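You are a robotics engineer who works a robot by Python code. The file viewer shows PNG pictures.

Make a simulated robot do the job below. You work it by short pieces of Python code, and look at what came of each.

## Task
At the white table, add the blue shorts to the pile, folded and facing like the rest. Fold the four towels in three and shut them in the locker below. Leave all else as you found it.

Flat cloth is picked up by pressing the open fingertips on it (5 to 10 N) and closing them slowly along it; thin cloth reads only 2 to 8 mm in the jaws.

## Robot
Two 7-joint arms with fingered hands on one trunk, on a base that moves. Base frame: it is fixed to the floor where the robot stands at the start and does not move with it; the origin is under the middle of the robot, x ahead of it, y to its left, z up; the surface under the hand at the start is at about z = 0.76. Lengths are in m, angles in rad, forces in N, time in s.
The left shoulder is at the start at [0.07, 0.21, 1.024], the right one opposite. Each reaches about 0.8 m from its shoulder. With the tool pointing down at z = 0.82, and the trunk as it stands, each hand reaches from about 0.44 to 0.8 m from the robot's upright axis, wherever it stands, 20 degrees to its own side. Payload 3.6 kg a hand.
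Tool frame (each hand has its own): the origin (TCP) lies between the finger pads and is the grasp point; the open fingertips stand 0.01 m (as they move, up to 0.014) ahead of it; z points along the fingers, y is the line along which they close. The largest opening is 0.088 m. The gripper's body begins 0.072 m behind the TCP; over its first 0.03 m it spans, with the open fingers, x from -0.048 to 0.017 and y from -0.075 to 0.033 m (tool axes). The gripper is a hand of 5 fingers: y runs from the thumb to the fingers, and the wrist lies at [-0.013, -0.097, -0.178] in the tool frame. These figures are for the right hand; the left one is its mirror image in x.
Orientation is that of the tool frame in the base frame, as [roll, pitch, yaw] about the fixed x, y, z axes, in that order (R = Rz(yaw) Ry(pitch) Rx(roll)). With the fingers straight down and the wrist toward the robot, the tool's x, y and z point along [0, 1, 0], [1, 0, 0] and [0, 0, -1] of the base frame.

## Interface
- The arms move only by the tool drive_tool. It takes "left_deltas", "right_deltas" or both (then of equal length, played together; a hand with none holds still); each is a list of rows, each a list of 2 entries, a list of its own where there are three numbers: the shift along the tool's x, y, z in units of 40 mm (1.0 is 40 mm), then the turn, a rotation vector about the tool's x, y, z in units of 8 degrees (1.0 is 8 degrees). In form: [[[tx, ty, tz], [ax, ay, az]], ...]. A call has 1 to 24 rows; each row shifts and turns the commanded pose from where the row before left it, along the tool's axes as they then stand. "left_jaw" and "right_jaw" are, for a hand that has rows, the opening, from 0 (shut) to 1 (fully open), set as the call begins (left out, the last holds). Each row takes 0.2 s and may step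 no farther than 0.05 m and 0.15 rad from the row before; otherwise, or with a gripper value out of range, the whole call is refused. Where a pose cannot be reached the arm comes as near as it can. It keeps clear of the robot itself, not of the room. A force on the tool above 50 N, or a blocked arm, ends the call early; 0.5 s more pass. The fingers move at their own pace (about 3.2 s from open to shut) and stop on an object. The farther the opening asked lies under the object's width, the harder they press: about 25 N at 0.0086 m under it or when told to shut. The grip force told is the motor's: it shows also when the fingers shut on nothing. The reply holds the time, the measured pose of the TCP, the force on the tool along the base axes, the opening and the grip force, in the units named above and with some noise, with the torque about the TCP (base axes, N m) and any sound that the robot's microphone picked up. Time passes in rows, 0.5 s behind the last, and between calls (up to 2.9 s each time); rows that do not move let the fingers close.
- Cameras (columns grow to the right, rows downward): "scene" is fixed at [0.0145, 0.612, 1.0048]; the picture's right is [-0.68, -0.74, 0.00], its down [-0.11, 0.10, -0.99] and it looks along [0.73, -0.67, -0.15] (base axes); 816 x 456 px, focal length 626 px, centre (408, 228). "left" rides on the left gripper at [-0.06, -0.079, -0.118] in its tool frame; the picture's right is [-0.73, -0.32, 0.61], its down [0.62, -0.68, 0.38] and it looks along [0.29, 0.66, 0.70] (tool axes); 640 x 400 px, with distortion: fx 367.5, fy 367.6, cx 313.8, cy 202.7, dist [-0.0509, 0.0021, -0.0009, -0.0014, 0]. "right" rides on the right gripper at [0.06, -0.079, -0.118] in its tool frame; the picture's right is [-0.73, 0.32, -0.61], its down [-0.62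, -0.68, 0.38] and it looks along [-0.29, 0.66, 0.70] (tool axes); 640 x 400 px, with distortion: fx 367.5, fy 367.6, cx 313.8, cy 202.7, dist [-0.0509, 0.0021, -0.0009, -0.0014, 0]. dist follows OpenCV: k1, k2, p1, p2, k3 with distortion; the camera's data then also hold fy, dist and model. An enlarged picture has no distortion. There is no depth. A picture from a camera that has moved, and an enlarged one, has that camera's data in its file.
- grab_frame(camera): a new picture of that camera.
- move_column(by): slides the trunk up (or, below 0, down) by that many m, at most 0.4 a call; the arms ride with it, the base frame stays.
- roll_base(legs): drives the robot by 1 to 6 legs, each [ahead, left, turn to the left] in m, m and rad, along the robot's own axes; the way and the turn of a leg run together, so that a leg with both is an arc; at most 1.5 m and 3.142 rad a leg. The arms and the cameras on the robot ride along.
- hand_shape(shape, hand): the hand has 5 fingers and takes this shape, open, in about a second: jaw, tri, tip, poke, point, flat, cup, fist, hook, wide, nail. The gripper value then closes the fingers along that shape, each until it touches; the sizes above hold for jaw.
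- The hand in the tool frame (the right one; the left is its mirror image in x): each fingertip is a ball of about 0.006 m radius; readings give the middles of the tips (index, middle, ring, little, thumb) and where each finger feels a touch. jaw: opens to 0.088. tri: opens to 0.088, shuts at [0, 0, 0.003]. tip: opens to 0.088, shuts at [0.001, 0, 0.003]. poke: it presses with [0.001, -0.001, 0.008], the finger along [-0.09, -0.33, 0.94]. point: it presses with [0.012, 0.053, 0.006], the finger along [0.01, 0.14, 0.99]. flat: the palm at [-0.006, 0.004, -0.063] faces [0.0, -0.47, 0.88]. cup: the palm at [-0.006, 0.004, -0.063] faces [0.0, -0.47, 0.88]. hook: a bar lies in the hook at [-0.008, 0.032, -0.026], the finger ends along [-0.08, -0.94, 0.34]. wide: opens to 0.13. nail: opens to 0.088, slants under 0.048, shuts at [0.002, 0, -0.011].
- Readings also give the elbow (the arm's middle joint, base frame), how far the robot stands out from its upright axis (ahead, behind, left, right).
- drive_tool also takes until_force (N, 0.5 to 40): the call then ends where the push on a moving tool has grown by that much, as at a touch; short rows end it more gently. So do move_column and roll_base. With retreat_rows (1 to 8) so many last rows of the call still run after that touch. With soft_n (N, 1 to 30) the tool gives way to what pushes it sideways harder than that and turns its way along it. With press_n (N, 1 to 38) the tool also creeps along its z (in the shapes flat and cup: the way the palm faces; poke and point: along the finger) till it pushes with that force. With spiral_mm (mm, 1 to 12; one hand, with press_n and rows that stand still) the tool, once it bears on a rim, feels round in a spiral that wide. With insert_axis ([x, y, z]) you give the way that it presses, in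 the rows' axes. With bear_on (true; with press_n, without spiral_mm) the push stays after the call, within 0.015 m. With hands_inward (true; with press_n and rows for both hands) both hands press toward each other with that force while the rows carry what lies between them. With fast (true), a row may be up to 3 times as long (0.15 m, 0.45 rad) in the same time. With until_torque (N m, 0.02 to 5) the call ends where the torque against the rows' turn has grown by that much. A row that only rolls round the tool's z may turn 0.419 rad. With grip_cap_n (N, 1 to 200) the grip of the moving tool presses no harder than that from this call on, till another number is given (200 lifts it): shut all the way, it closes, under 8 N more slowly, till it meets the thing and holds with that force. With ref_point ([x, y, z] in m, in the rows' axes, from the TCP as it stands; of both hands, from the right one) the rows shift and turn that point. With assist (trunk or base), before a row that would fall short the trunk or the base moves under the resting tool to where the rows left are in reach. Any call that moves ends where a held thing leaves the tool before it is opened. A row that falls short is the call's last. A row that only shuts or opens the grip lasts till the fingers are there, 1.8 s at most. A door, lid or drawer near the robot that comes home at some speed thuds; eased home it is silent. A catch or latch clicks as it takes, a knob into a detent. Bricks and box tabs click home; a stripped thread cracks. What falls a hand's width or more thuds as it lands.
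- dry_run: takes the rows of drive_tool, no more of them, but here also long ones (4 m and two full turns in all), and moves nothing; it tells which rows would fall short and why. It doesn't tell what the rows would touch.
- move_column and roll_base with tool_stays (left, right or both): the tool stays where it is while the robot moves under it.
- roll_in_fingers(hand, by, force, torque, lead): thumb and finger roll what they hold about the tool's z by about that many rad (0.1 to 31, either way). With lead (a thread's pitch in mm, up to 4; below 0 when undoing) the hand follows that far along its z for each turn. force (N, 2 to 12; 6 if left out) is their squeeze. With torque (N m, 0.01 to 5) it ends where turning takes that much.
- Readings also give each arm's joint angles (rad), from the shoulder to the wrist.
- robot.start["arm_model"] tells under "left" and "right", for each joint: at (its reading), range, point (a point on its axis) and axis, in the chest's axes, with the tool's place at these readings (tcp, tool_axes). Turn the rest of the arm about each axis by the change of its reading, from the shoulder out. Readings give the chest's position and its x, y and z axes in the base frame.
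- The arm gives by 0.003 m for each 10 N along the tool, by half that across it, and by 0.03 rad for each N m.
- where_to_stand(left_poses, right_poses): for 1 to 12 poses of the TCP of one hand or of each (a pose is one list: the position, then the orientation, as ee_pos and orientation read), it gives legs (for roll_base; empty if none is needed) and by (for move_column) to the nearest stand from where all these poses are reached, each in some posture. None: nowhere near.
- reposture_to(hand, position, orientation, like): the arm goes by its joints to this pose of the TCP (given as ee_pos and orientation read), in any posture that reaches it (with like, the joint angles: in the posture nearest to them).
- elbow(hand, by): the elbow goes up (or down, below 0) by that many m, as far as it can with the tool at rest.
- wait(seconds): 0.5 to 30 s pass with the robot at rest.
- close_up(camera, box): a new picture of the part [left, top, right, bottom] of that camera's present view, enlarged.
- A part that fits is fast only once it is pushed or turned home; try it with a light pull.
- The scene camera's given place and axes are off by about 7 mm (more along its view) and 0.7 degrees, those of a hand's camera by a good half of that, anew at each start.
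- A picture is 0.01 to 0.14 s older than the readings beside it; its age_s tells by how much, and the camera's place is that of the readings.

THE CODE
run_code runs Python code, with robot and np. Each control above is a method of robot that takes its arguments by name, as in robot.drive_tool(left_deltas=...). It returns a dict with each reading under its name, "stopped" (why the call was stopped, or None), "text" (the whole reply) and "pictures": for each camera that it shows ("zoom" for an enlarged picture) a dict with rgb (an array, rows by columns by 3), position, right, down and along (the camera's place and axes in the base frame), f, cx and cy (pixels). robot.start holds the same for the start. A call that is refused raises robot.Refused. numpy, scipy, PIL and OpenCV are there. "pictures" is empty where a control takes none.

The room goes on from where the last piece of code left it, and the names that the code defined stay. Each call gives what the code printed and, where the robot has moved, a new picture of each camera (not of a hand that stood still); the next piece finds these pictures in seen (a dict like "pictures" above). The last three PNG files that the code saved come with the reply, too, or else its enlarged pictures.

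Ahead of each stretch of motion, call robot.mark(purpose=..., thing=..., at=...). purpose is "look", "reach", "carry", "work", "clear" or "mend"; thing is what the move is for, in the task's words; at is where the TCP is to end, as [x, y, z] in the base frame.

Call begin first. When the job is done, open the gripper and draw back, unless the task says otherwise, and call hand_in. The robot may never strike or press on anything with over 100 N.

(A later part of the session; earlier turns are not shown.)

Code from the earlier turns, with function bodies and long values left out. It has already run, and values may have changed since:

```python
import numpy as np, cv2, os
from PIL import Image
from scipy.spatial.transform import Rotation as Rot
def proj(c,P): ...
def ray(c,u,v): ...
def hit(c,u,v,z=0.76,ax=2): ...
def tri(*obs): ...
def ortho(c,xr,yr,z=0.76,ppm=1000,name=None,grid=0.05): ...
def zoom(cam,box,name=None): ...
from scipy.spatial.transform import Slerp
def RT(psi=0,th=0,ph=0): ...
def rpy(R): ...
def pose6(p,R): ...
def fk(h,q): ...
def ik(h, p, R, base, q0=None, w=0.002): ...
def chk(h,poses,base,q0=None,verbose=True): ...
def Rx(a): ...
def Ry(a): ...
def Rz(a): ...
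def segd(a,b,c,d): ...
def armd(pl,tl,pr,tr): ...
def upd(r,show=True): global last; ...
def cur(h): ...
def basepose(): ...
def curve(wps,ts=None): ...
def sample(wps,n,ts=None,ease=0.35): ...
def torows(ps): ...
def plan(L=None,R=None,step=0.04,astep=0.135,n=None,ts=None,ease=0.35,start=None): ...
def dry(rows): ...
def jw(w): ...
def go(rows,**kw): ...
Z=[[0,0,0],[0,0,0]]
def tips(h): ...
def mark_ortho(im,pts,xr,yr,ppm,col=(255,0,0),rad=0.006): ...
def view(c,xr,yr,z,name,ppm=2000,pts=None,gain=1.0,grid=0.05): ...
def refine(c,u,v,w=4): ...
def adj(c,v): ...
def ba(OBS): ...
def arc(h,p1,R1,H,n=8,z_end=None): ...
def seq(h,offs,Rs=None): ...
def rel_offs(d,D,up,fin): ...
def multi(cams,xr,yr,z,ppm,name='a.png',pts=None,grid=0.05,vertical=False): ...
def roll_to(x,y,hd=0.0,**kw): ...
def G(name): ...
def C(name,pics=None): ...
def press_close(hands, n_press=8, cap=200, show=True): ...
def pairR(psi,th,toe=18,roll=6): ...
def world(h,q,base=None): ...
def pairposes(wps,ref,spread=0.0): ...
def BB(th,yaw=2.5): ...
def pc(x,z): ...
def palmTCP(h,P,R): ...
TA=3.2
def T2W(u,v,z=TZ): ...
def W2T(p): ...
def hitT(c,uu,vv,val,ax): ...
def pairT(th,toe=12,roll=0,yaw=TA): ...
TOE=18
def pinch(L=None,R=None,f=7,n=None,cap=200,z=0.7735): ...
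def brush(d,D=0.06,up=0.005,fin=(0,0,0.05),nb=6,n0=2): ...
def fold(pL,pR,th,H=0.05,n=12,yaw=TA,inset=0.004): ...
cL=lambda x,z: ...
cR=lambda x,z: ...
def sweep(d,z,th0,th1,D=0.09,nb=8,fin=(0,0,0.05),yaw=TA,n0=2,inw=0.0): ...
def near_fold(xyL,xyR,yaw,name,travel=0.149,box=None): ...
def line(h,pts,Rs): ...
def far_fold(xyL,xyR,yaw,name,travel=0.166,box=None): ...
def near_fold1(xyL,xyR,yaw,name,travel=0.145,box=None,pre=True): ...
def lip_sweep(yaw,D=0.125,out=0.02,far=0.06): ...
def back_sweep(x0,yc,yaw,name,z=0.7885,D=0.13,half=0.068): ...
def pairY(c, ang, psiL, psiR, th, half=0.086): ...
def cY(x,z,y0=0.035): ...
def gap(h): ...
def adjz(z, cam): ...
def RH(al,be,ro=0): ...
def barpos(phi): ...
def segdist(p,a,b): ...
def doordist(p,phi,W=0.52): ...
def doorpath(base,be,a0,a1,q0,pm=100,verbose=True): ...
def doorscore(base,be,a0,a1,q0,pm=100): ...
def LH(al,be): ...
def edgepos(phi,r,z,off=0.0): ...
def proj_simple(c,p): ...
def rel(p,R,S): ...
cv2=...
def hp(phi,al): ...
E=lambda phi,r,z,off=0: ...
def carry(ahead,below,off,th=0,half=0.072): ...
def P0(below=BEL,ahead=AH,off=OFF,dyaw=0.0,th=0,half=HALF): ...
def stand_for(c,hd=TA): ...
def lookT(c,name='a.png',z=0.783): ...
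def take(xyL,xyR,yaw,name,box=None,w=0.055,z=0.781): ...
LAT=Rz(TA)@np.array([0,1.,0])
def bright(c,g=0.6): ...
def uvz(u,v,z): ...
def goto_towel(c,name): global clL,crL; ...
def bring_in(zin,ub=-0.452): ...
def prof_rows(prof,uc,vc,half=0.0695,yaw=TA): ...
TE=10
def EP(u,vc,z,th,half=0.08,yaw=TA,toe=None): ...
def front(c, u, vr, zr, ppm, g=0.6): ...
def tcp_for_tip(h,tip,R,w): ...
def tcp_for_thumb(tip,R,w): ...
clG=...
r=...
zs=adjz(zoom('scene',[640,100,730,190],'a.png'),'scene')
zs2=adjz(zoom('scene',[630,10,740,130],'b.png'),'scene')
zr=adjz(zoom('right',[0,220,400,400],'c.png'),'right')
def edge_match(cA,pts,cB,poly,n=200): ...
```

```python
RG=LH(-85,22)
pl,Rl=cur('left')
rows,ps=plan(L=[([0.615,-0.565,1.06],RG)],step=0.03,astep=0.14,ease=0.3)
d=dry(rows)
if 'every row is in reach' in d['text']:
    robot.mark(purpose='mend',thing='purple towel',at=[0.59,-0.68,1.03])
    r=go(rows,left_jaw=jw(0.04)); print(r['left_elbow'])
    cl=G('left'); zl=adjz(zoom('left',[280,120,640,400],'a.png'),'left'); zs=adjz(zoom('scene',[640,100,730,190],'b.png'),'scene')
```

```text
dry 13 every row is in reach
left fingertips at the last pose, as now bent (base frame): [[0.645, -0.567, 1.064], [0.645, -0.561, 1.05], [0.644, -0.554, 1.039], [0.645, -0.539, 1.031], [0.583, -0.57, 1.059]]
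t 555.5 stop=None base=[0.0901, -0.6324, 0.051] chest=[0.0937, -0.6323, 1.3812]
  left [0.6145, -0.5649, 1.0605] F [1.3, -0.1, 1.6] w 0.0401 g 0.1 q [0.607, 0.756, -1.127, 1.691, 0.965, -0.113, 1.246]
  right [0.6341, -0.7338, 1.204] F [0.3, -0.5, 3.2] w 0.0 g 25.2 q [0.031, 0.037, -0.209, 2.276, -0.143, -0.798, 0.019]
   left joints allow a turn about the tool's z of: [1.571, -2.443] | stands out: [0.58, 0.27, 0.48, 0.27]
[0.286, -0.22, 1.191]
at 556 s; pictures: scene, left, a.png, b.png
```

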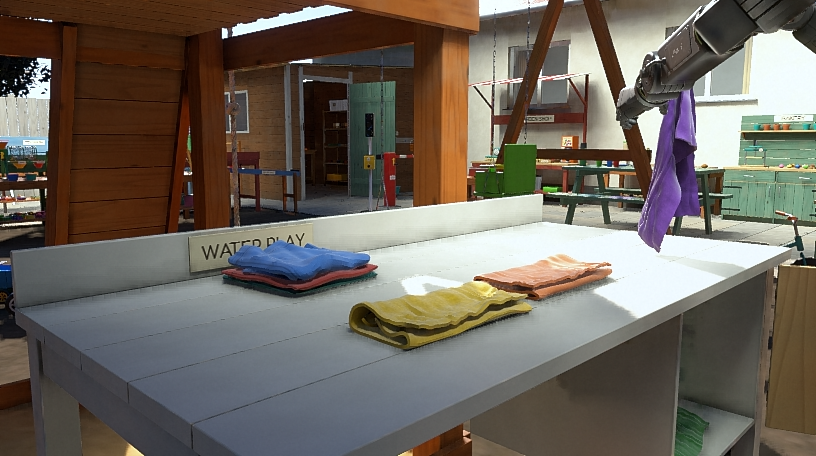

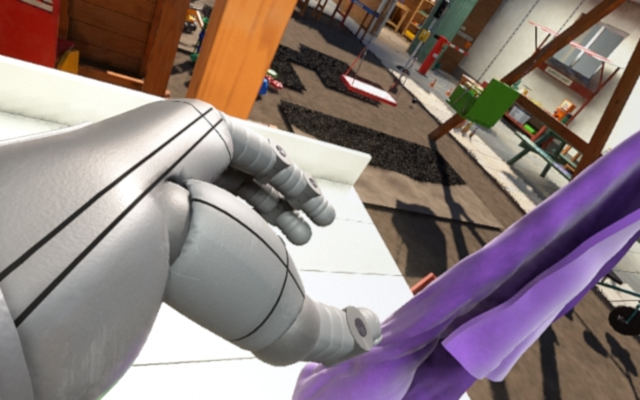

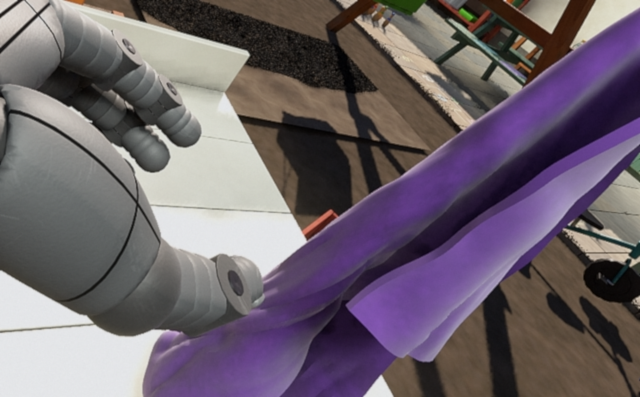

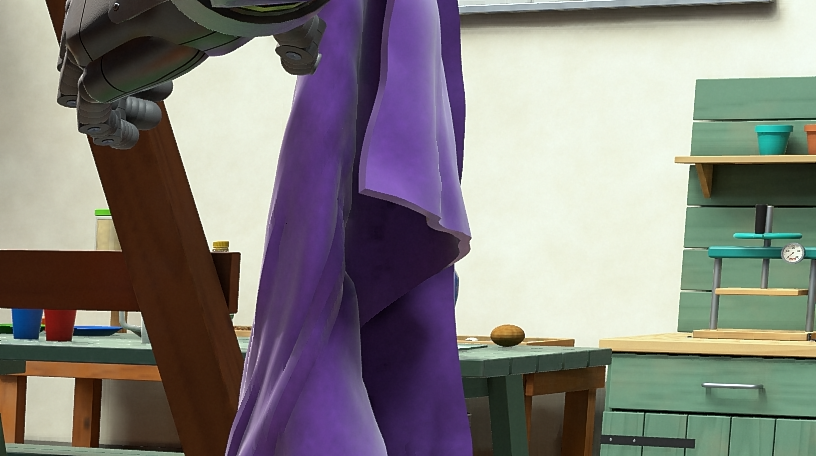

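```python
pc,e=tri((zl,348,304),(zs,361,190)); print('corner',pc.round(4),np.round(e,4))
print('long edge'); edge_match(zl,[(375,332),(400,356),(428,361)],zs,[(361,190),(400,201),(428,214),(440,226),(470,240)])
print('short edge'); edge_match(zl,[(385,275),(440,247),(480,216),(540,178)],zs,[(361,190),(364,150),(375,100),(386,50),(390,5)])
print('pleat'); edge_match(zl,[(400,240),(450,200)],zs,[(345,230),(352,150),(358,80),(362,5)])
```

```text
corner [ 0.614 -0.682  1.005] [0.001 0.001]
long edge
(375, 332) [ 0.603 -0.698  1.   ] 0.0
(400, 356) [ 0.595 -0.721  0.989] 0.0
(428, 361) [ 0.594 -0.744  0.985] 0.0019
short edge
(385, 275) [ 0.614 -0.684  1.03 ] 0.0
(440, 247) [ 0.609 -0.683  1.059] 0.0
(480, 216) [ 0.613 -0.694  1.075] 0.0
(540, 178) [ 0.638 -0.757  1.084] 0.0034
pleat
(400, 240) [ 0.647 -0.742  1.013] 0.0
(450, 200) [ 0.651 -0.753  1.045] 0.0
at 556 s; pictures: none, as the robot has not moved
```

```python
RG2=LH(-97,16)
rows,ps=plan(L=[([0.615,-0.63,1.045],LH(-92,19)),([0.611,-0.675,1.036],RG2),([0.602,-0.706,1.031],RG2)],n=9,ts=[0,0.4,0.72,1],ease=0.3)
d=dry(rows)
if 'every row is in reach' in d['text']:
    r=go(rows); zoom('left',[200,150,480,400],'a.png')
    if not r['stopped']:
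        r=go({'left_deltas':[Z]*8},left_jaw=0); print(gap('left'),r['left_fingertips'])
        zoom('left',[200,150,480,400],'b.png')
```

```text
dry 9 every row is in reach
left fingertips at the last pose, as now bent (base frame): [[0.627, -0.714, 1.035], [0.627, -0.709, 1.02], [0.628, -0.703, 1.009], [0.632, -0.69, 0.999], [0.574, -0.706, 1.03]]
t 558.4 stop=None base=[0.0901, -0.6324, 0.051] chest=[0.094, -0.633, 1.3813]
  left [0.6016, -0.7068, 1.0305] F [0.0, 0.4, 1.1] w 0.0401 g 0.0 q [0.89, 0.421, -1.606, 1.379, 1.038, 0.176, 1.342]
  right [0.6341, -0.7344, 1.204] F [0.4, -0.4, 3.4] w 0.0 g 25.0 q [0.031, 0.037, -0.209, 2.278, -0.143, -0.798, 0.019]
   left joints allow a turn about the tool's z of: [1.047, -2.269] | stands out: [0.56, 0.27, 0.38, 0.27]
t 562.2 stop=None base=[0.0901, -0.6324, 0.051] chest=[0.094, -0.633, 1.3813]
  left [0.6019, -0.7065, 1.0315] F [1.0, 0.0, 3.9] w 0.0 g 25.0 q [0.892, 0.421, -1.604, 1.381, 1.04, 0.175, 1.342]
  right [0.6341, -0.7344, 1.2034] F [-0.6, -0.2, 0.4] w 0.0 g 25.4 q [0.03, 0.037, -0.209, 2.276, -0.145, -0.796, 0.019]
   left_mean force: [0.53, 0.21, 2.18] | right_mean force: [-0.07, -0.37, 2.14] | left joints allow a turn about the tool's z of: [1.047, -2.269] | stands out: [0.55, 0.27, 0.38, 0.27]
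-0.0010592504827137191 [[-0.0061, 0.0041, 0.004], [0.0092, 0.0029, 0.0056], [0.0233, -0.002, -0.0007], [0.0346, 0.0, -0.0096], [0.0019, -0.005, 0.0036]]
at 562 s; pictures: scene, left, a.png, b.png
```

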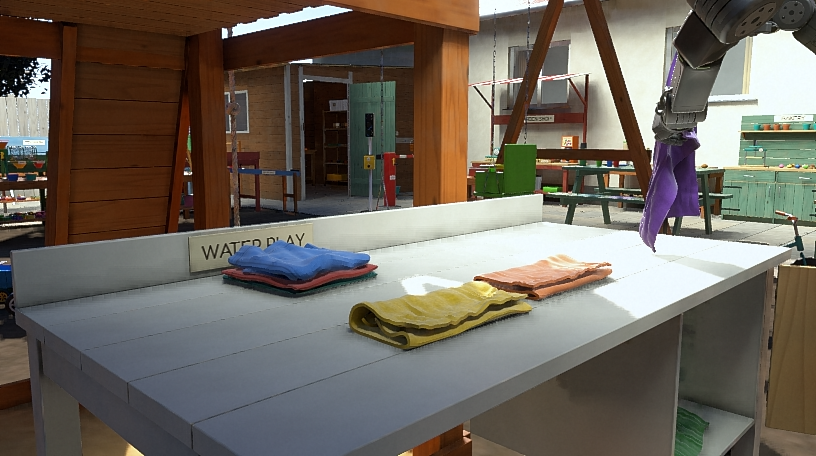

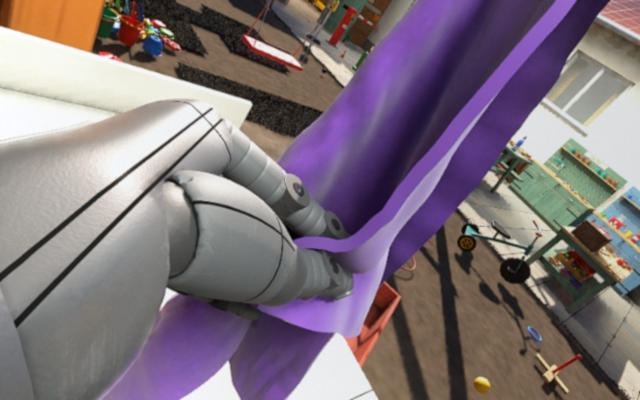

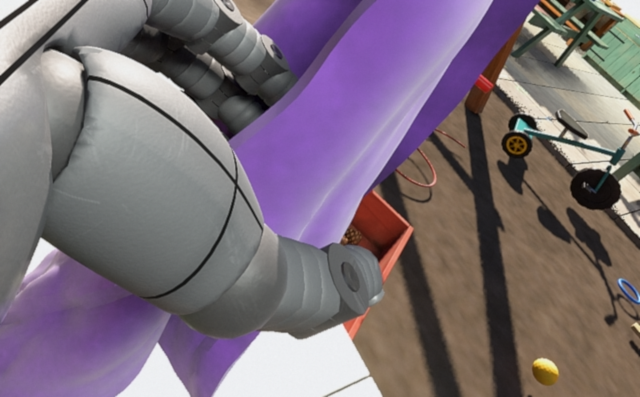

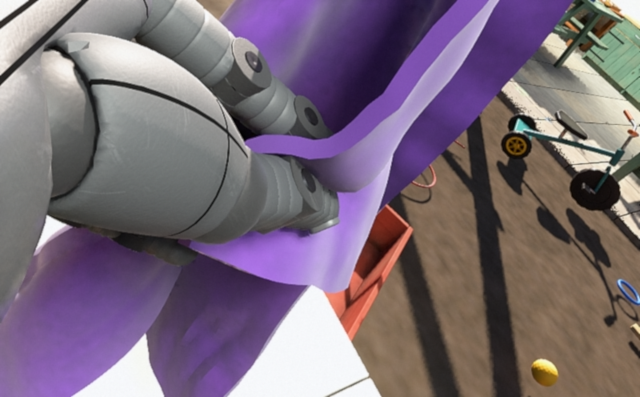

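```python
pl,Rl=cur('left'); pr,Rr=cur('right'); d0=(pl-pr)/np.linalg.norm(pl-pr)
VP=-0.975; HP=0.088
Lf,Rf=EP(0.335,VP,1.16,35,half=HP)
ang=np.arccos(d0@LAT); k=np.cross(d0,LAT); k/=np.linalg.norm(k)
sl=Slerp([0,1],Rot.from_matrix([Rl,Lf[1]])); sr=Slerp([0,1],Rot.from_matrix([Rr,Rf[1]]))
Lw=[];Rw=[]
for s in np.linspace(0,1,7)[1:]:
    pR=pr+(Rf[0]-pr)*s**1.5; pR[2]=pr[2]+(Rf[0][2]-pr[2])*s**2
    dd=Rot.from_rotvec(k*ang*s).apply(d0)*(2*HP-0.008*np.sin(np.pi*s))
    Lw.append((pR+dd,sl(s).as_matrix())); Rw.append((pR,sr(s).as_matrix()))
rows,ps=plan(L=Lw,R=Rw,step=0.03,astep=0.13,ts=np.linspace(0,1,7),ease=0.4)
d=dry(rows)
if 'every row is in reach' in d['text']:
    robot.mark(purpose='mend',thing='purple towel',at=list(map(float,Rf[0])))
    r=go(rows); print(gap('left'),gap('right'),r['left_elbow'],r['right_elbow'])
    zs=adjz(zoom('scene',[480,20,740,280],'a.png'),'scene')
x=bright(clG,0.55)['rgb'][170:290,440:600]; Image.fromarray(cv2.resize(x,None,fx=6,fy=6,interpolation=cv2.INTER_CUBIC)).save('b.png')
zg=adjz(zoom('scene',[665,395,735,456],'c.png'),'scene')
```

```text
dry 14 every row is in reach
left fingertips at the last pose, as now bent (base frame): [[0.783, -0.488, 1.158], [0.784, -0.473, 1.158], [0.778, -0.458, 1.16], [0.775, -0.447, 1.171], [0.775, -0.479, 1.154]]
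right fingertips at the last pose, as now bent (base frame): [[0.789, -0.651, 1.159], [0.794, -0.666, 1.16], [0.79, -0.68, 1.162], [0.788, -0.693, 1.173], [0.785, -0.659, 1.155]]
t 567.7 stop=None base=[0.0901, -0.6324, 0.051] chest=[0.0953, -0.6325, 1.3814]
  left [0.7774, -0.4814, 1.1592] F [1.6, -2.7, 0.2] w 0.0 g 24.8 q [0.895, 0.513, -0.991, 1.569, 0.01, -0.864, 0.925]
  right [0.787, -0.6572, 1.1613] F [0.3, 1.3, 1.8] w 0.0 g 24.2 q [0.719, 0.22, -0.677, 1.518, -0.119, -0.899, 0.616]
   left joints allow a turn about the tool's z of: [0.698, -1.396] | right joints allow a turn about the tool's z of: [1.222, -2.269] | stands out: [0.71, 0.27, 0.42, 0.33]
-0.0007745824131126424 -0.0011949086075128453 [0.37, -0.278, 1.22] [0.391, -0.877, 1.168]
at 569 s; pictures: scene, right, left, a.png, b.png, c.png
```

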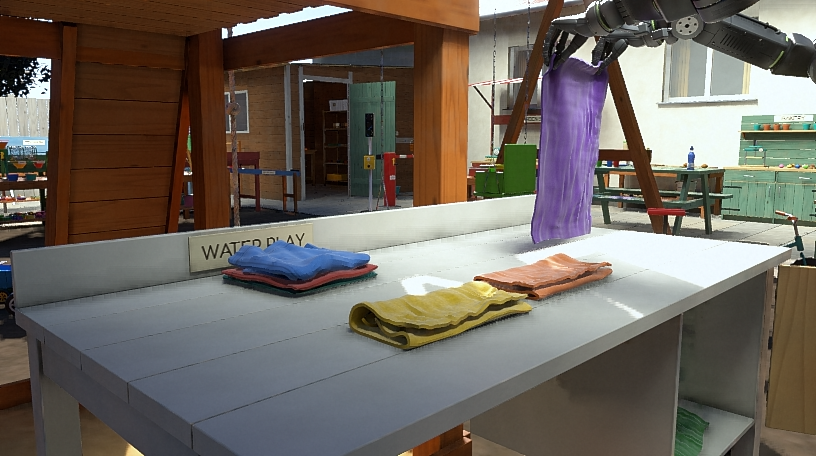

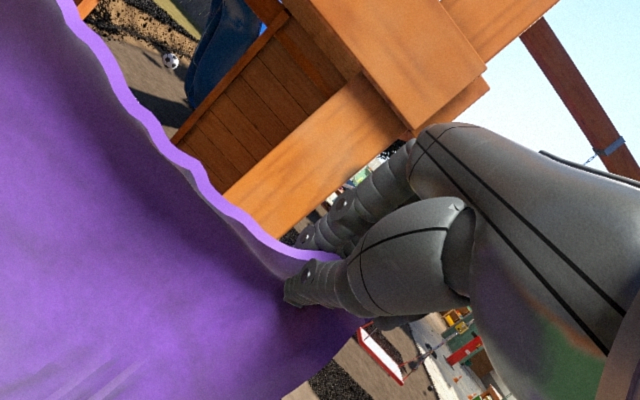

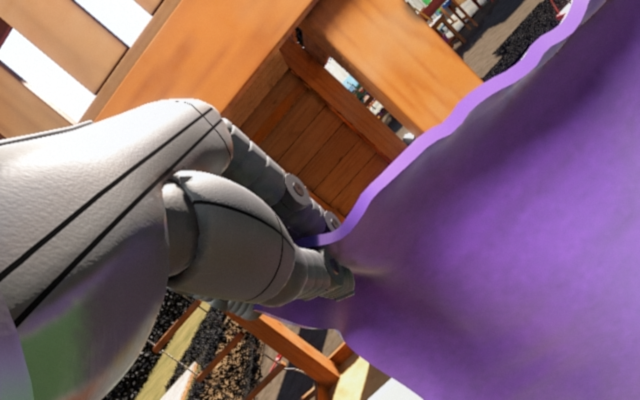

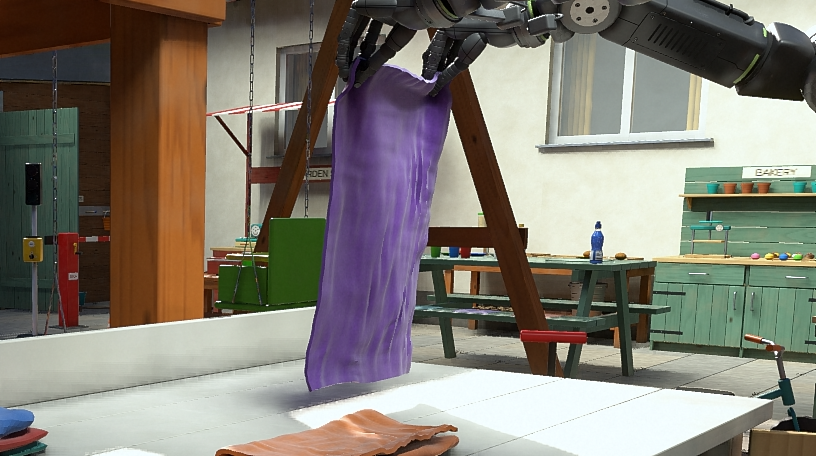

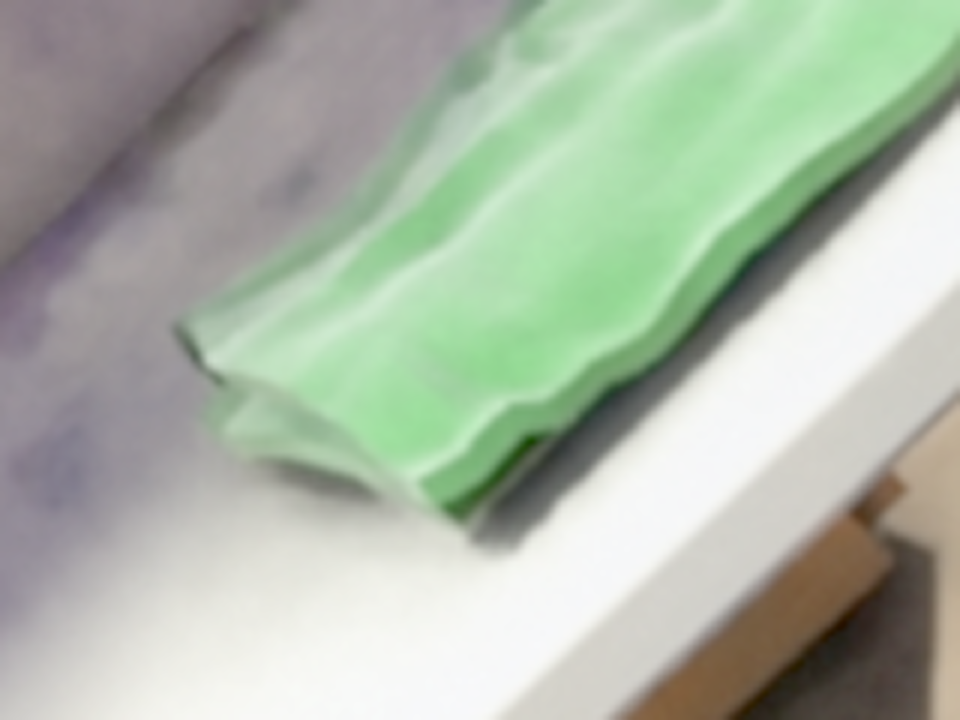

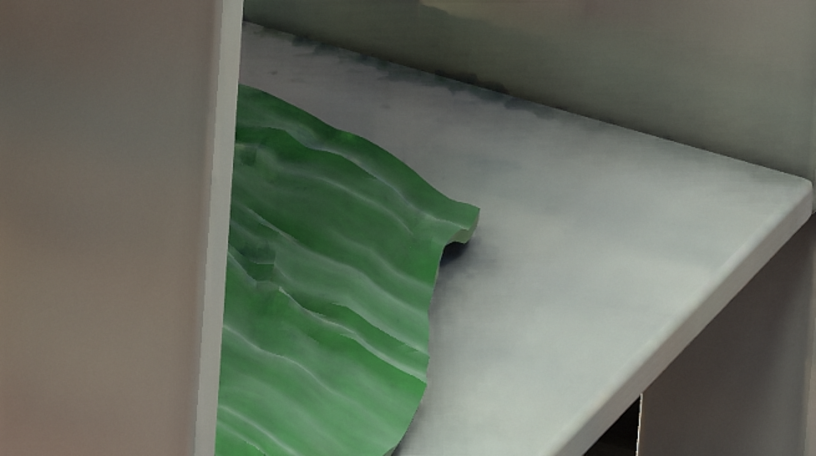

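```python
def EPw(prof,vc,half=HP,toe=None):
    w=[EP(u,vc,z,th,half=half,toe=toe) for u,z,th in prof]; return dict(L=[a[0] for a in w],R=[a[1] for a in w])
rows,ps=plan(**EPw([(0.33,1.125,33),(0.29,1.10,30),(0.23,1.06,26),(0.16,0.995,21),(0.09,0.925,16),(0.045,0.868,12)],VP,half=0.087),step=0.03,ease=0.3)
d=dry(rows)
if 'every row is in reach' in d['text']:
    r=go(rows); print(gap('left'),gap('right'),r['left_elbow'],r['right_elbow'])
    cs=G('scene'); cl=G('left'); cr=G('right')
    zoom('scene',[500,180,780,320],'a.png')
    multi([cl,cr,cs],(0.44,0.86),(-0.76,-0.40),0.765,1450,'b.png')
```

```text
dry 17 every row is in reach
left fingertips at the last pose, as now bent (base frame): [[0.494, -0.505, 0.864], [0.495, -0.49, 0.863], [0.49, -0.476, 0.867], [0.492, -0.464, 0.878], [0.485, -0.496, 0.862]]
right fingertips at the last pose, as now bent (base frame): [[0.5, -0.667, 0.865], [0.503, -0.683, 0.865], [0.5, -0.697, 0.869], [0.503, -0.709, 0.88], [0.493, -0.676, 0.864]]
t 575.8 stop=None base=[0.0901, -0.6324, 0.051] chest=[0.0926, -0.6327, 1.3808]
  left [0.4887, -0.499, 0.8669] F [1.3, -1.7, 0.7] w 0.0 g 25.0 q [0.188, 0.648, -1.141, 1.792, -0.431, -0.899, 1.309]
  right [0.497, -0.6743, 0.8689] F [-0.2, 1.1, 0.5] w 0.0 g 24.8 q [-0.058, 0.353, -0.796, 1.752, -0.469, -0.852, 0.918]
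   left joints allow a turn about the tool's z of: [1.571, -1.222] | right joints allow a turn about the tool's z of: [0.873, -1.396] | stands out: [0.44, 0.27, 0.45, 0.37]
-0.0007745824131126424 -0.0008914447384009462 [0.201, -0.252, 1.127] [0.18, -0.926, 1.085]
at 576 s; pictures: scene, right, left, a.png, b.png
```

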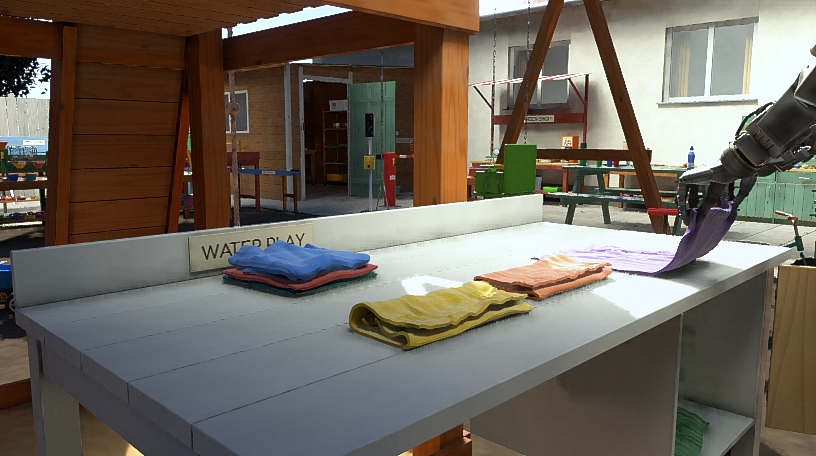

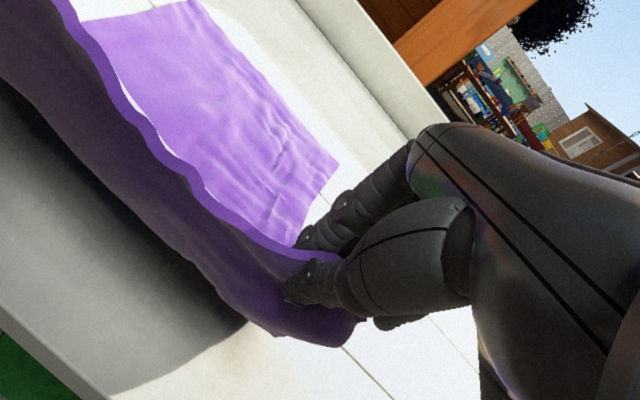

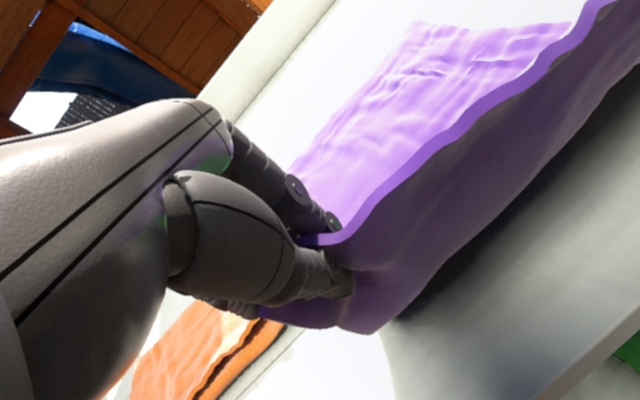

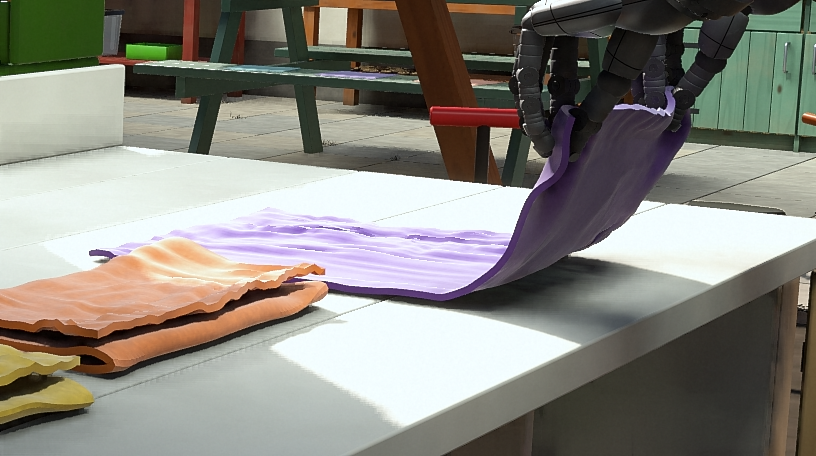

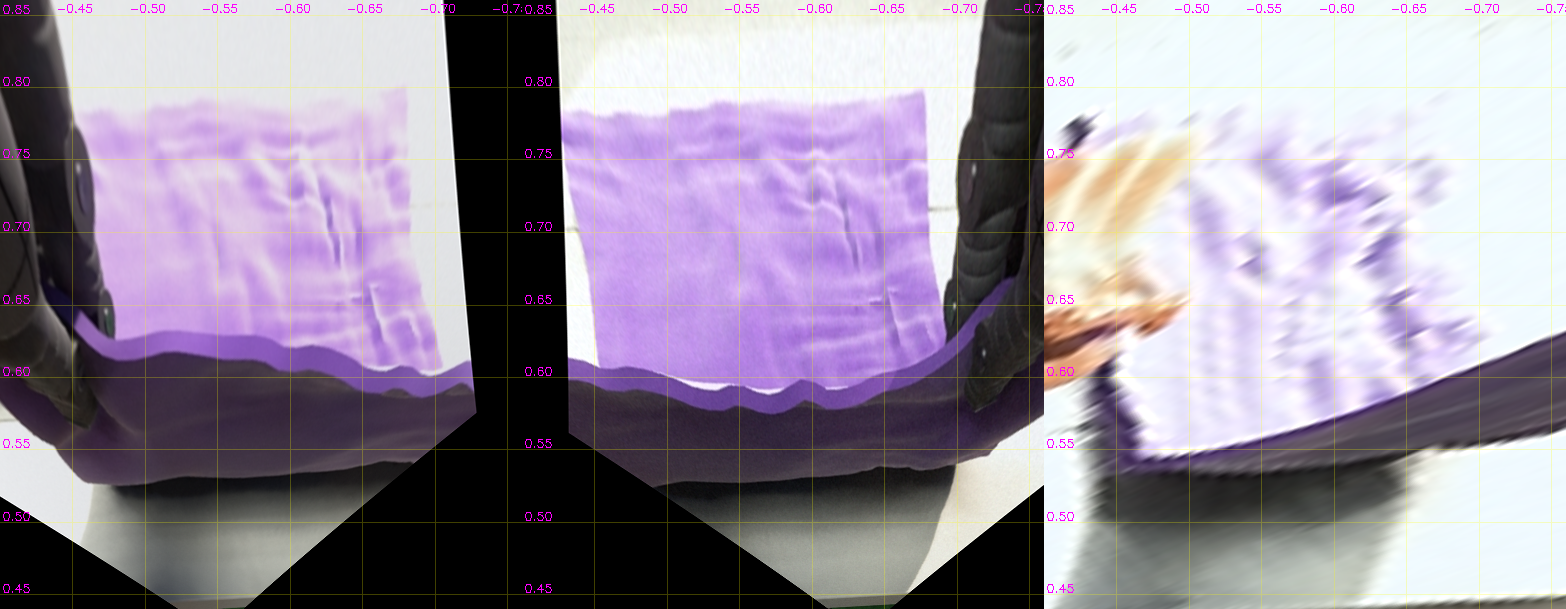

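```python
def PW(prof,yaw,half=0.087,toe=TE):
    L=[];R=[]; lat=Rz(yaw)@np.array([0,1.,0])
    for x,y,z,th in prof:
        A,B=pairT(th,toe,0,yaw); c=np.array([x,y,z]); L.append((c+lat*half,A)); R.append((c-lat*half,B))
    return dict(L=L,R=R)
rows,ps=plan(**PW([(0.53,-0.585,0.864,5),(0.575,-0.580,0.852,-3),(0.612,-0.576,0.826,-11),(0.634,-0.574,0.792,-18)],5.5),step=0.022,ease=0.3)
d=dry(rows)
if 'every row is in reach' in d['text']:
    robot.mark(purpose='work',thing='purple towel',at=list(map(float,ps['right'][-1][0])))
    r=go(rows); print(r['left_elbow'],r['right_elbow'])
    cs=G('scene'); cl=G('left'); cr=G('right')
    zoom('scene',[530,200,730,300],'a.png')
    multi([cl,cr],(0.48,0.82),(-0.76,-0.40),0.772,1800,'b.png')
```

```text
dry 10 right hand would fall short: row 10 (row 10: the arm is stretched; short by 0.004 m and 0.0 rad; the last pose is in reach with the trunk moved by -0.1 m; with assist the robot looks for a place from which the rows are in reach)
left fingertips at the last pose, as now bent (base frame): [[0.628, -0.494, 0.787], [0.628, -0.479, 0.786], [0.626, -0.464, 0.791], [0.632, -0.452, 0.799], [0.62, -0.485, 0.79]]
right fingertips at the last pose, as now bent (base frame): [[0.643, -0.654, 0.787], [0.646, -0.67, 0.786], [0.647, -0.683, 0.791], [0.655, -0.695, 0.799], [0.637, -0.663, 0.79]]
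at 576 s; pictures: scene
```

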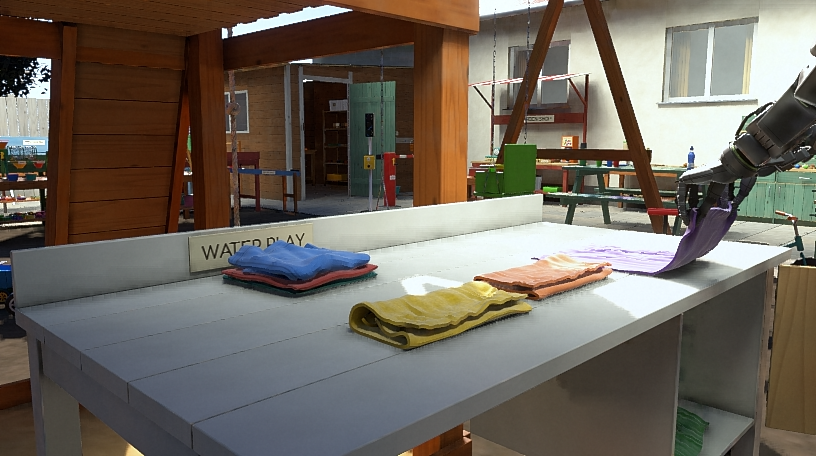

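```python
robot.mark(purpose='work',thing='purple towel',at=[0.642,-0.661,0.792])
r=upd(robot.move_column(by=-0.095,tool_stays='both'))
rows,ps=plan(**PW([(0.53,-0.585,0.864,5),(0.575,-0.580,0.852,-3),(0.612,-0.576,0.826,-11),(0.634,-0.574,0.792,-18)],5.5),step=0.022,ease=0.3)
d=dry(rows)
if 'every row is in reach' in d['text']:
    r=go(rows); print(r['left_elbow'],r['right_elbow'])
    cs=G('scene'); cl=G('left'); cr=G('right')
    zoom('scene',[530,200,730,300],'a.png')
    multi([cl,cr],(0.48,0.82),(-0.76,-0.40),0.772,1800,'b.png')
```

```text
t 577.7 stop=None base=[0.0901, -0.6324, 0.051] chest=[0.0927, -0.6327, 1.2865]
  left [0.4892, -0.499, 0.8679] F [1.2, -1.0, 1.0] w 0.0 g 24.2 q [0.264, 0.757, -1.115, 2.129, -0.237, -1.136, 1.173]
  right [0.4969, -0.6743, 0.8697] F [0.2, 1.0, 0.6] w 0.0 g 24.5 q [-0.021, 0.412, -0.787, 2.086, -0.321, -1.143, 0.775]
   stands out: [0.44, 0.27, 0.48, 0.39]
dry 10 every row is in reach
left fingertips at the last pose, as now bent (base frame): [[0.628, -0.494, 0.786], [0.628, -0.479, 0.785], [0.626, -0.464, 0.79], [0.631, -0.452, 0.798], [0.619, -0.485, 0.789]]
right fingertips at the last pose, as now bent (base frame): [[0.643, -0.654, 0.787], [0.646, -0.669, 0.785], [0.647, -0.683, 0.79], [0.655, -0.695, 0.799], [0.637, -0.663, 0.79]]
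t 580.3 stop=None base=[0.0901, -0.6324, 0.051] chest=[0.0945, -0.6326, 1.2861]
  left [0.6253, -0.4873, 0.7907] F [-0.7, -0.7, 0.2] w 0.0 g 25.0 q [0.696, 0.379, -1.045, 1.176, 0.646, -1.054, 0.593]
  right [0.642, -0.6608, 0.7914] F [0.9, 0.8, -0.4] w 0.0 g 25.1 q [0.644, 0.154, -0.836, 1.045, 0.475, -1.115, 0.422]
   left joints allow a turn about the tool's z of: [1.047, -1.222] | right joints allow a turn about the tool's z of: [1.047, -0.873] | stands out: [0.61, 0.27, 0.38, 0.31]
[0.344, -0.319, 1.07] [0.373, -0.854, 1.053]
at 580 s; pictures: scene, right, left, a.png, b.png
```

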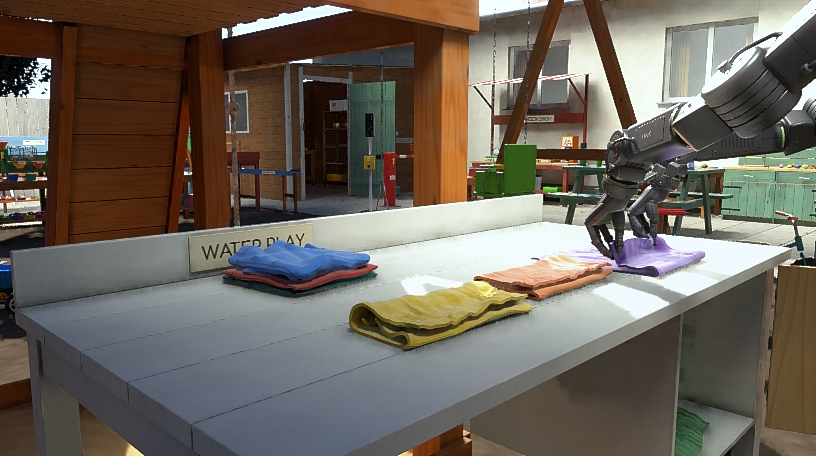

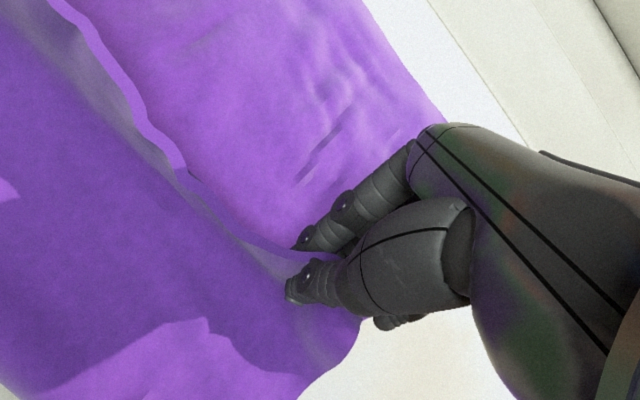

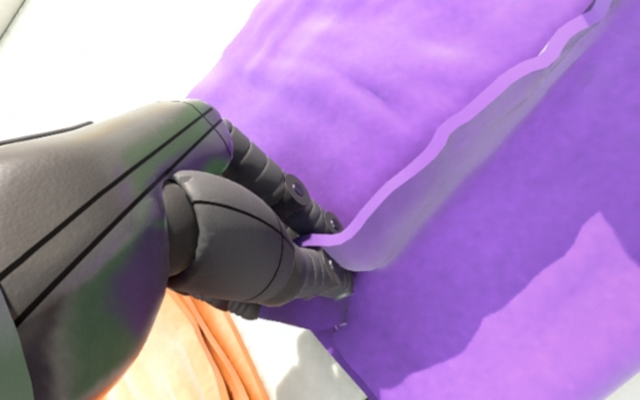

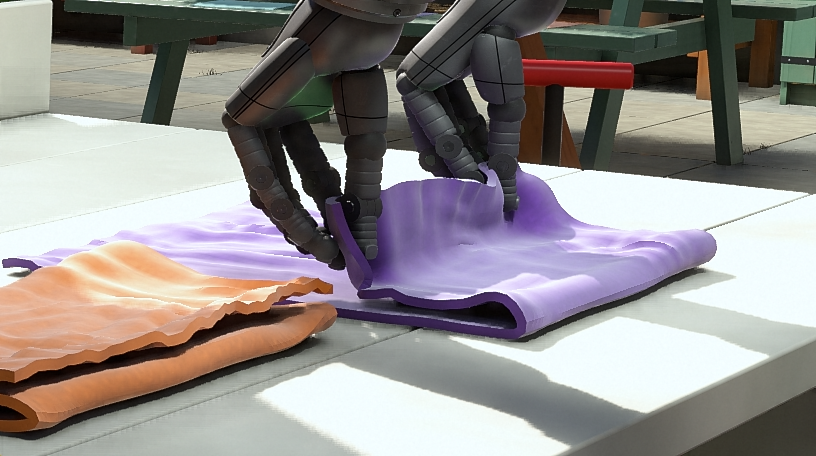

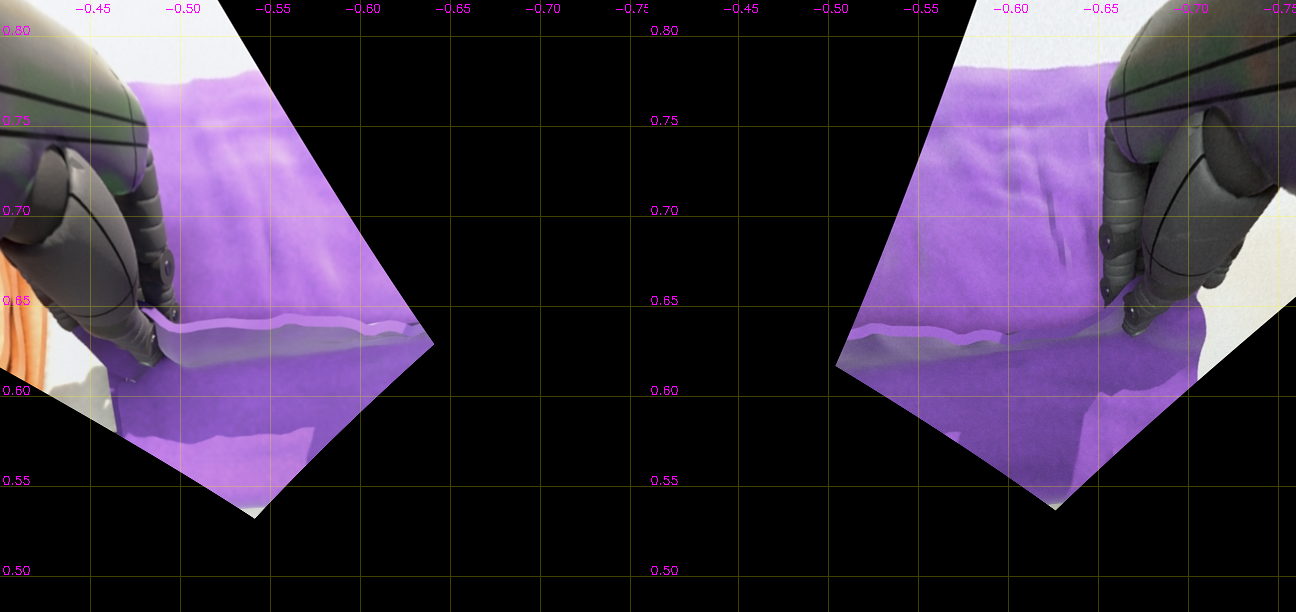

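```python
yaw=5.5; ax=Rz(yaw)@np.array([1,0,0.]); lat=Rz(yaw)@np.array([0,1.,0])
prof=[(0,0,-18),(0.001,0,-18),(0.004,0.001,-18),(0.011,0.002,-16),(0.02,0.002,-14),(0.03,0.001,-11),(0.04,0.001,-8),(0.05,0.003,-5),(0.062,0.012,-3)]
rows={};W={}
for h,i,k,xy in (('left',0,'L',(0.750,-0.459)),('right',1,'R',(0.765,-0.648))):
    p,R=cur(h); pts=[p+ax*a+[0,0,c] for a,c,t in prof]; Rs=[pairT(t,TE,0,yaw)[i] for a,c,t in prof]
    F=np.array([xy[0],xy[1],0.875]); RF=pairT(0,TOE,0,yaw)[i]; sl=Slerp([0,1],Rot.from_matrix([Rs[-1],RF])); p0=pts[-1]
    for s in (0.25,0.5,0.75,0.92,1): pts.append(p0+(F-p0)*s); Rs.append(sl(s).as_matrix())
    rows[h+'_deltas']=line(h,pts,Rs)
d=dry(rows)
if 'every row is in reach' in d['text']:
    robot.mark(purpose='reach',thing='purple towel',at=[0.765,-0.648,0.772])
    r=go(rows,left_jaw=jw(0.031),right_jaw=jw(0.031))
    zoom('scene',[530,200,730,300],'a.png')
    cl=G('left'); cr=G('right')
    multi([cl,cr],(0.56,0.86),(-0.74,-0.38),0.766,2000,'b.png',pts=np.vstack([tips('left'),tips('right')]))
```

```text
dry 14 every row is in reach
left fingertips at the last pose, as now bent (base frame): [[0.752, -0.465, 0.871], [0.755, -0.45, 0.87], [0.753, -0.436, 0.875], [0.758, -0.424, 0.885], [0.746, -0.455, 0.872]]
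right fingertips at the last pose, as now bent (base frame): [[0.766, -0.641, 0.871], [0.772, -0.656, 0.87], [0.773, -0.67, 0.875], [0.78, -0.681, 0.885], [0.762, -0.65, 0.872]]
t 583.7 stop=None base=[0.0901, -0.6324, 0.051] chest=[0.0953, -0.6324, 1.2856]
  left [0.7506, -0.4582, 0.875] F [-0.1, -0.4, 0.3] w 0.0319 g 0.1 q [0.909, 0.353, -1.037, 0.97, 0.733, -0.798, 0.314]
  right [0.7661, -0.6478, 0.8749] F [1.1, -0.3, 0.3] w 0.0311 g 0.1 q [0.878, 0.08, -0.81, 0.796, 0.529, -0.836, 0.171]
   left joints allow a turn about the tool's z of: [0.524, -1.222] | right joints allow a turn about the tool's z of: [0.873, -0.349] | stands out: [0.73, 0.27, 0.37, 0.29]
at 584 s; pictures: scene, right, left, a.png, b.png
```

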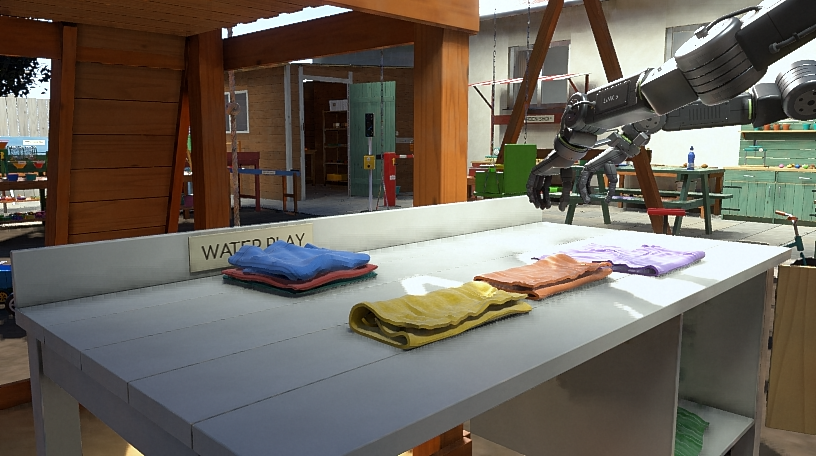

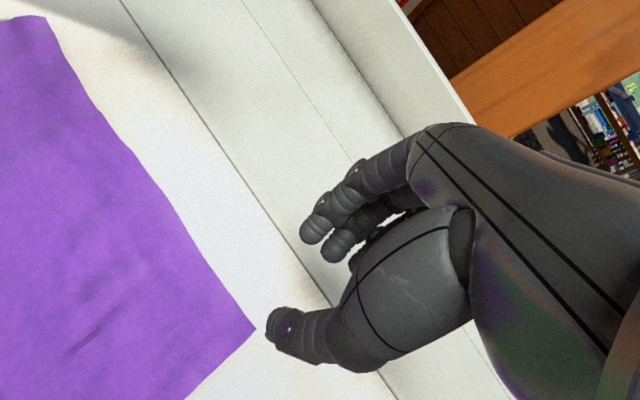

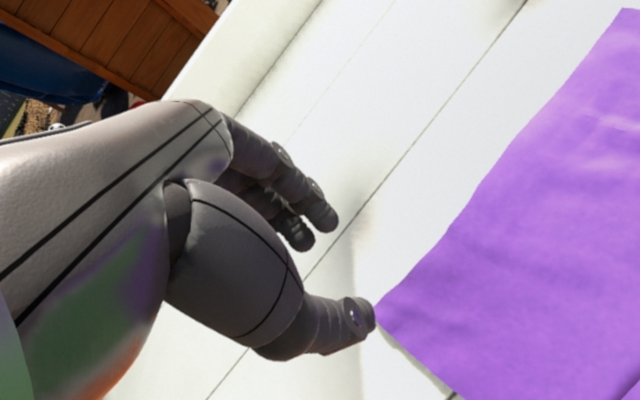

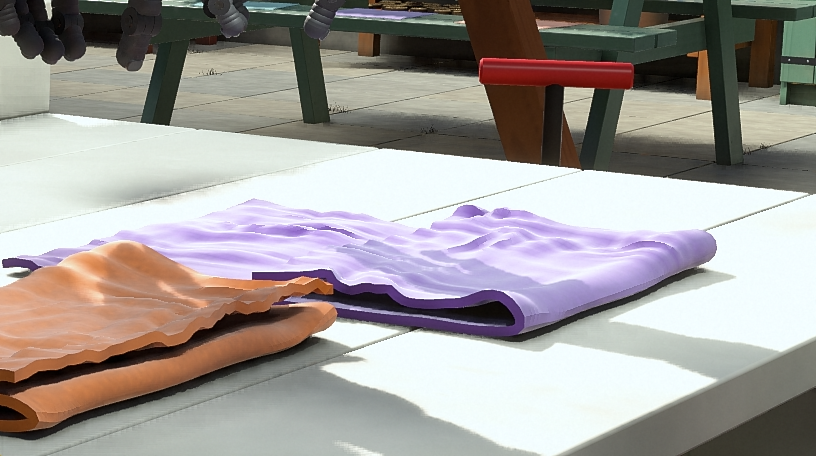

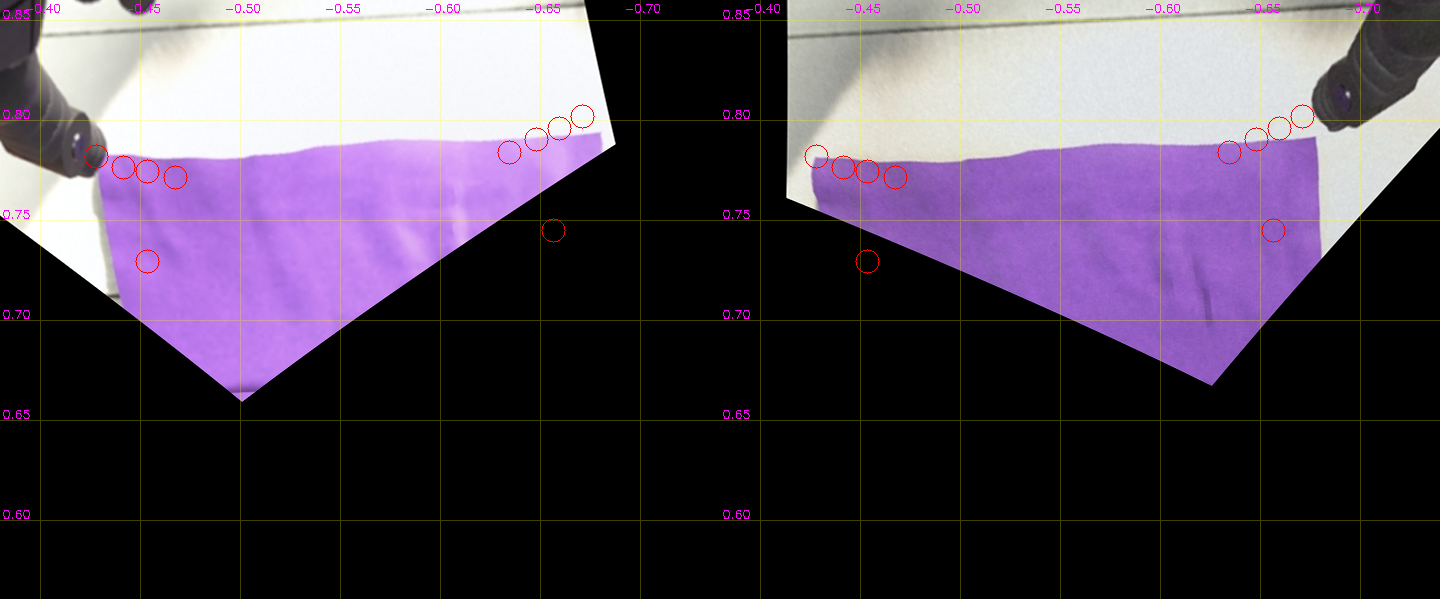

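```python
r=upd(robot.move_column(by=-0.075))
A,B=pairT(0,TOE,0,yaw)
r=pinch(L=([0.748,-0.461],A),R=([0.759,-0.649],B),z=0.7755,n=3,f=8)
if r and not r['stopped'] and min(gap('left'),gap('right'))>-0.0005:
    pl,_=cur('left'); pr,_=cur('right')
    ax2=Rz(7)@np.array([1,0,0.])
    pL=pl-ax2*0.154; pR=pr-ax2*0.153; pL[2]=pR[2]=0.803
    robot.mark(purpose='work',thing='purple towel',at=list(map(float,pR)))
    r=fold(pL,pR,12,H=0.055,yaw=yaw,inset=0.003)
    zoom('scene',[560,205,730,295],'a.png')
    cl=G('left'); cr=G('right'); multi([cl,cr],(0.49,0.75),(-0.75,-0.40),0.785,2200,'c.png')
```

```text
t 585.3 stop=None base=[0.0901, -0.6324, 0.051] chest=[0.0948, -0.6326, 1.2111]
  left [0.7503, -0.4586, 0.8003] F [0.0, 0.1, 1.2] w 0.0319 g 0.0 q [0.909, 0.353, -1.04, 0.969, 0.733, -0.796, 0.318]
  right [0.7656, -0.6485, 0.8002] F [-0.1, 0.1, -0.3] w 0.0311 g 0.1 q [0.881, 0.086, -0.826, 0.798, 0.538, -0.833, 0.18]
   stands out: [0.73, 0.27, 0.37, 0.29]
t 587.1 stop=None base=[0.0901, -0.6323, 0.051] chest=[0.0912, -0.6329, 1.2112]
  left [0.7484, -0.4609, 0.7723] F [-0.4, 1.3, 10.2] w 0.0313 g 0.1 q [0.888, 0.295, -1.044, 0.846, 0.724, -0.707, 0.278]
  right [0.7592, -0.6478, 0.7718] F [0.3, -1.1, 12.2] w 0.0304 g 0.1 q [0.871, 0.045, -0.819, 0.672, 0.567, -0.728, 0.113]
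   left_mean force: [0.06, 0.79, 9.03] | right_mean force: [0.62, -0.85, 12.22] | left joints allow a turn about the tool's z of: [0.349, -1.047] | right joints allow a turn about the tool's z of: [0.698, -0.175] | stands out: [0.72, 0.27, 0.35, 0.28]
t 590.5 stop=None base=[0.0901, -0.6324, 0.051] chest=[0.0922, -0.6328, 1.2112]
  left [0.7481, -0.4619, 0.7727] F [-1.6, -1.3, 7.9] w 0.0 g 25.3 q [0.888, 0.298, -1.042, 0.857, 0.723, -0.714, 0.281]
  right [0.7595, -0.6471, 0.7731] F [2.4, 2.6, 7.6] w 0.0 g 24.9 q [0.866, 0.051, -0.819, 0.689, 0.562, -0.733, 0.122]
   left_mean force: [-1.18, -1.1, 7.59] | right_mean force: [2.01, 2.34, 7.88] | left joints allow a turn about the tool's z of: [0.349, -1.047] | right joints allow a turn about the tool's z of: [0.873, -0.175] | stands out: [0.71, 0.27, 0.35, 0.28]
left gap index/middle [0.002 0.004] thumb [ 0.001 -0.009  0.003] index [-0.006  0.003  0.005]
right gap index/middle [0.    0.001] thumb [ 0.001 -0.006  0.004] index [0.005 0.005 0.004]
t 594.2 stop=None base=[0.0901, -0.6324, 0.051] chest=[0.0934, -0.6327, 1.2105]
  left [0.5956, -0.4826, 0.8] F [0.5, -1.1, 0.7] w 0.0 g 24.7 q [0.468, 0.674, -1.016, 1.843, 0.08, -0.949, 0.876]
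  right [0.606, -0.6639, 0.7996] F [0.1, 0.5, 1.0] w 0.0 g 25.2 q [0.358, 0.424, -0.85, 1.78, 0.044, -1.004, 0.606]
   left joints allow a turn about the tool's z of: [3.84, -1.047] | right joints allow a turn about the tool's z of: [1.047, -3.665] | stands out: [0.55, 0.27, 0.46, 0.39]
at 594 s; pictures: scene, right, left, a.png, c.png
```

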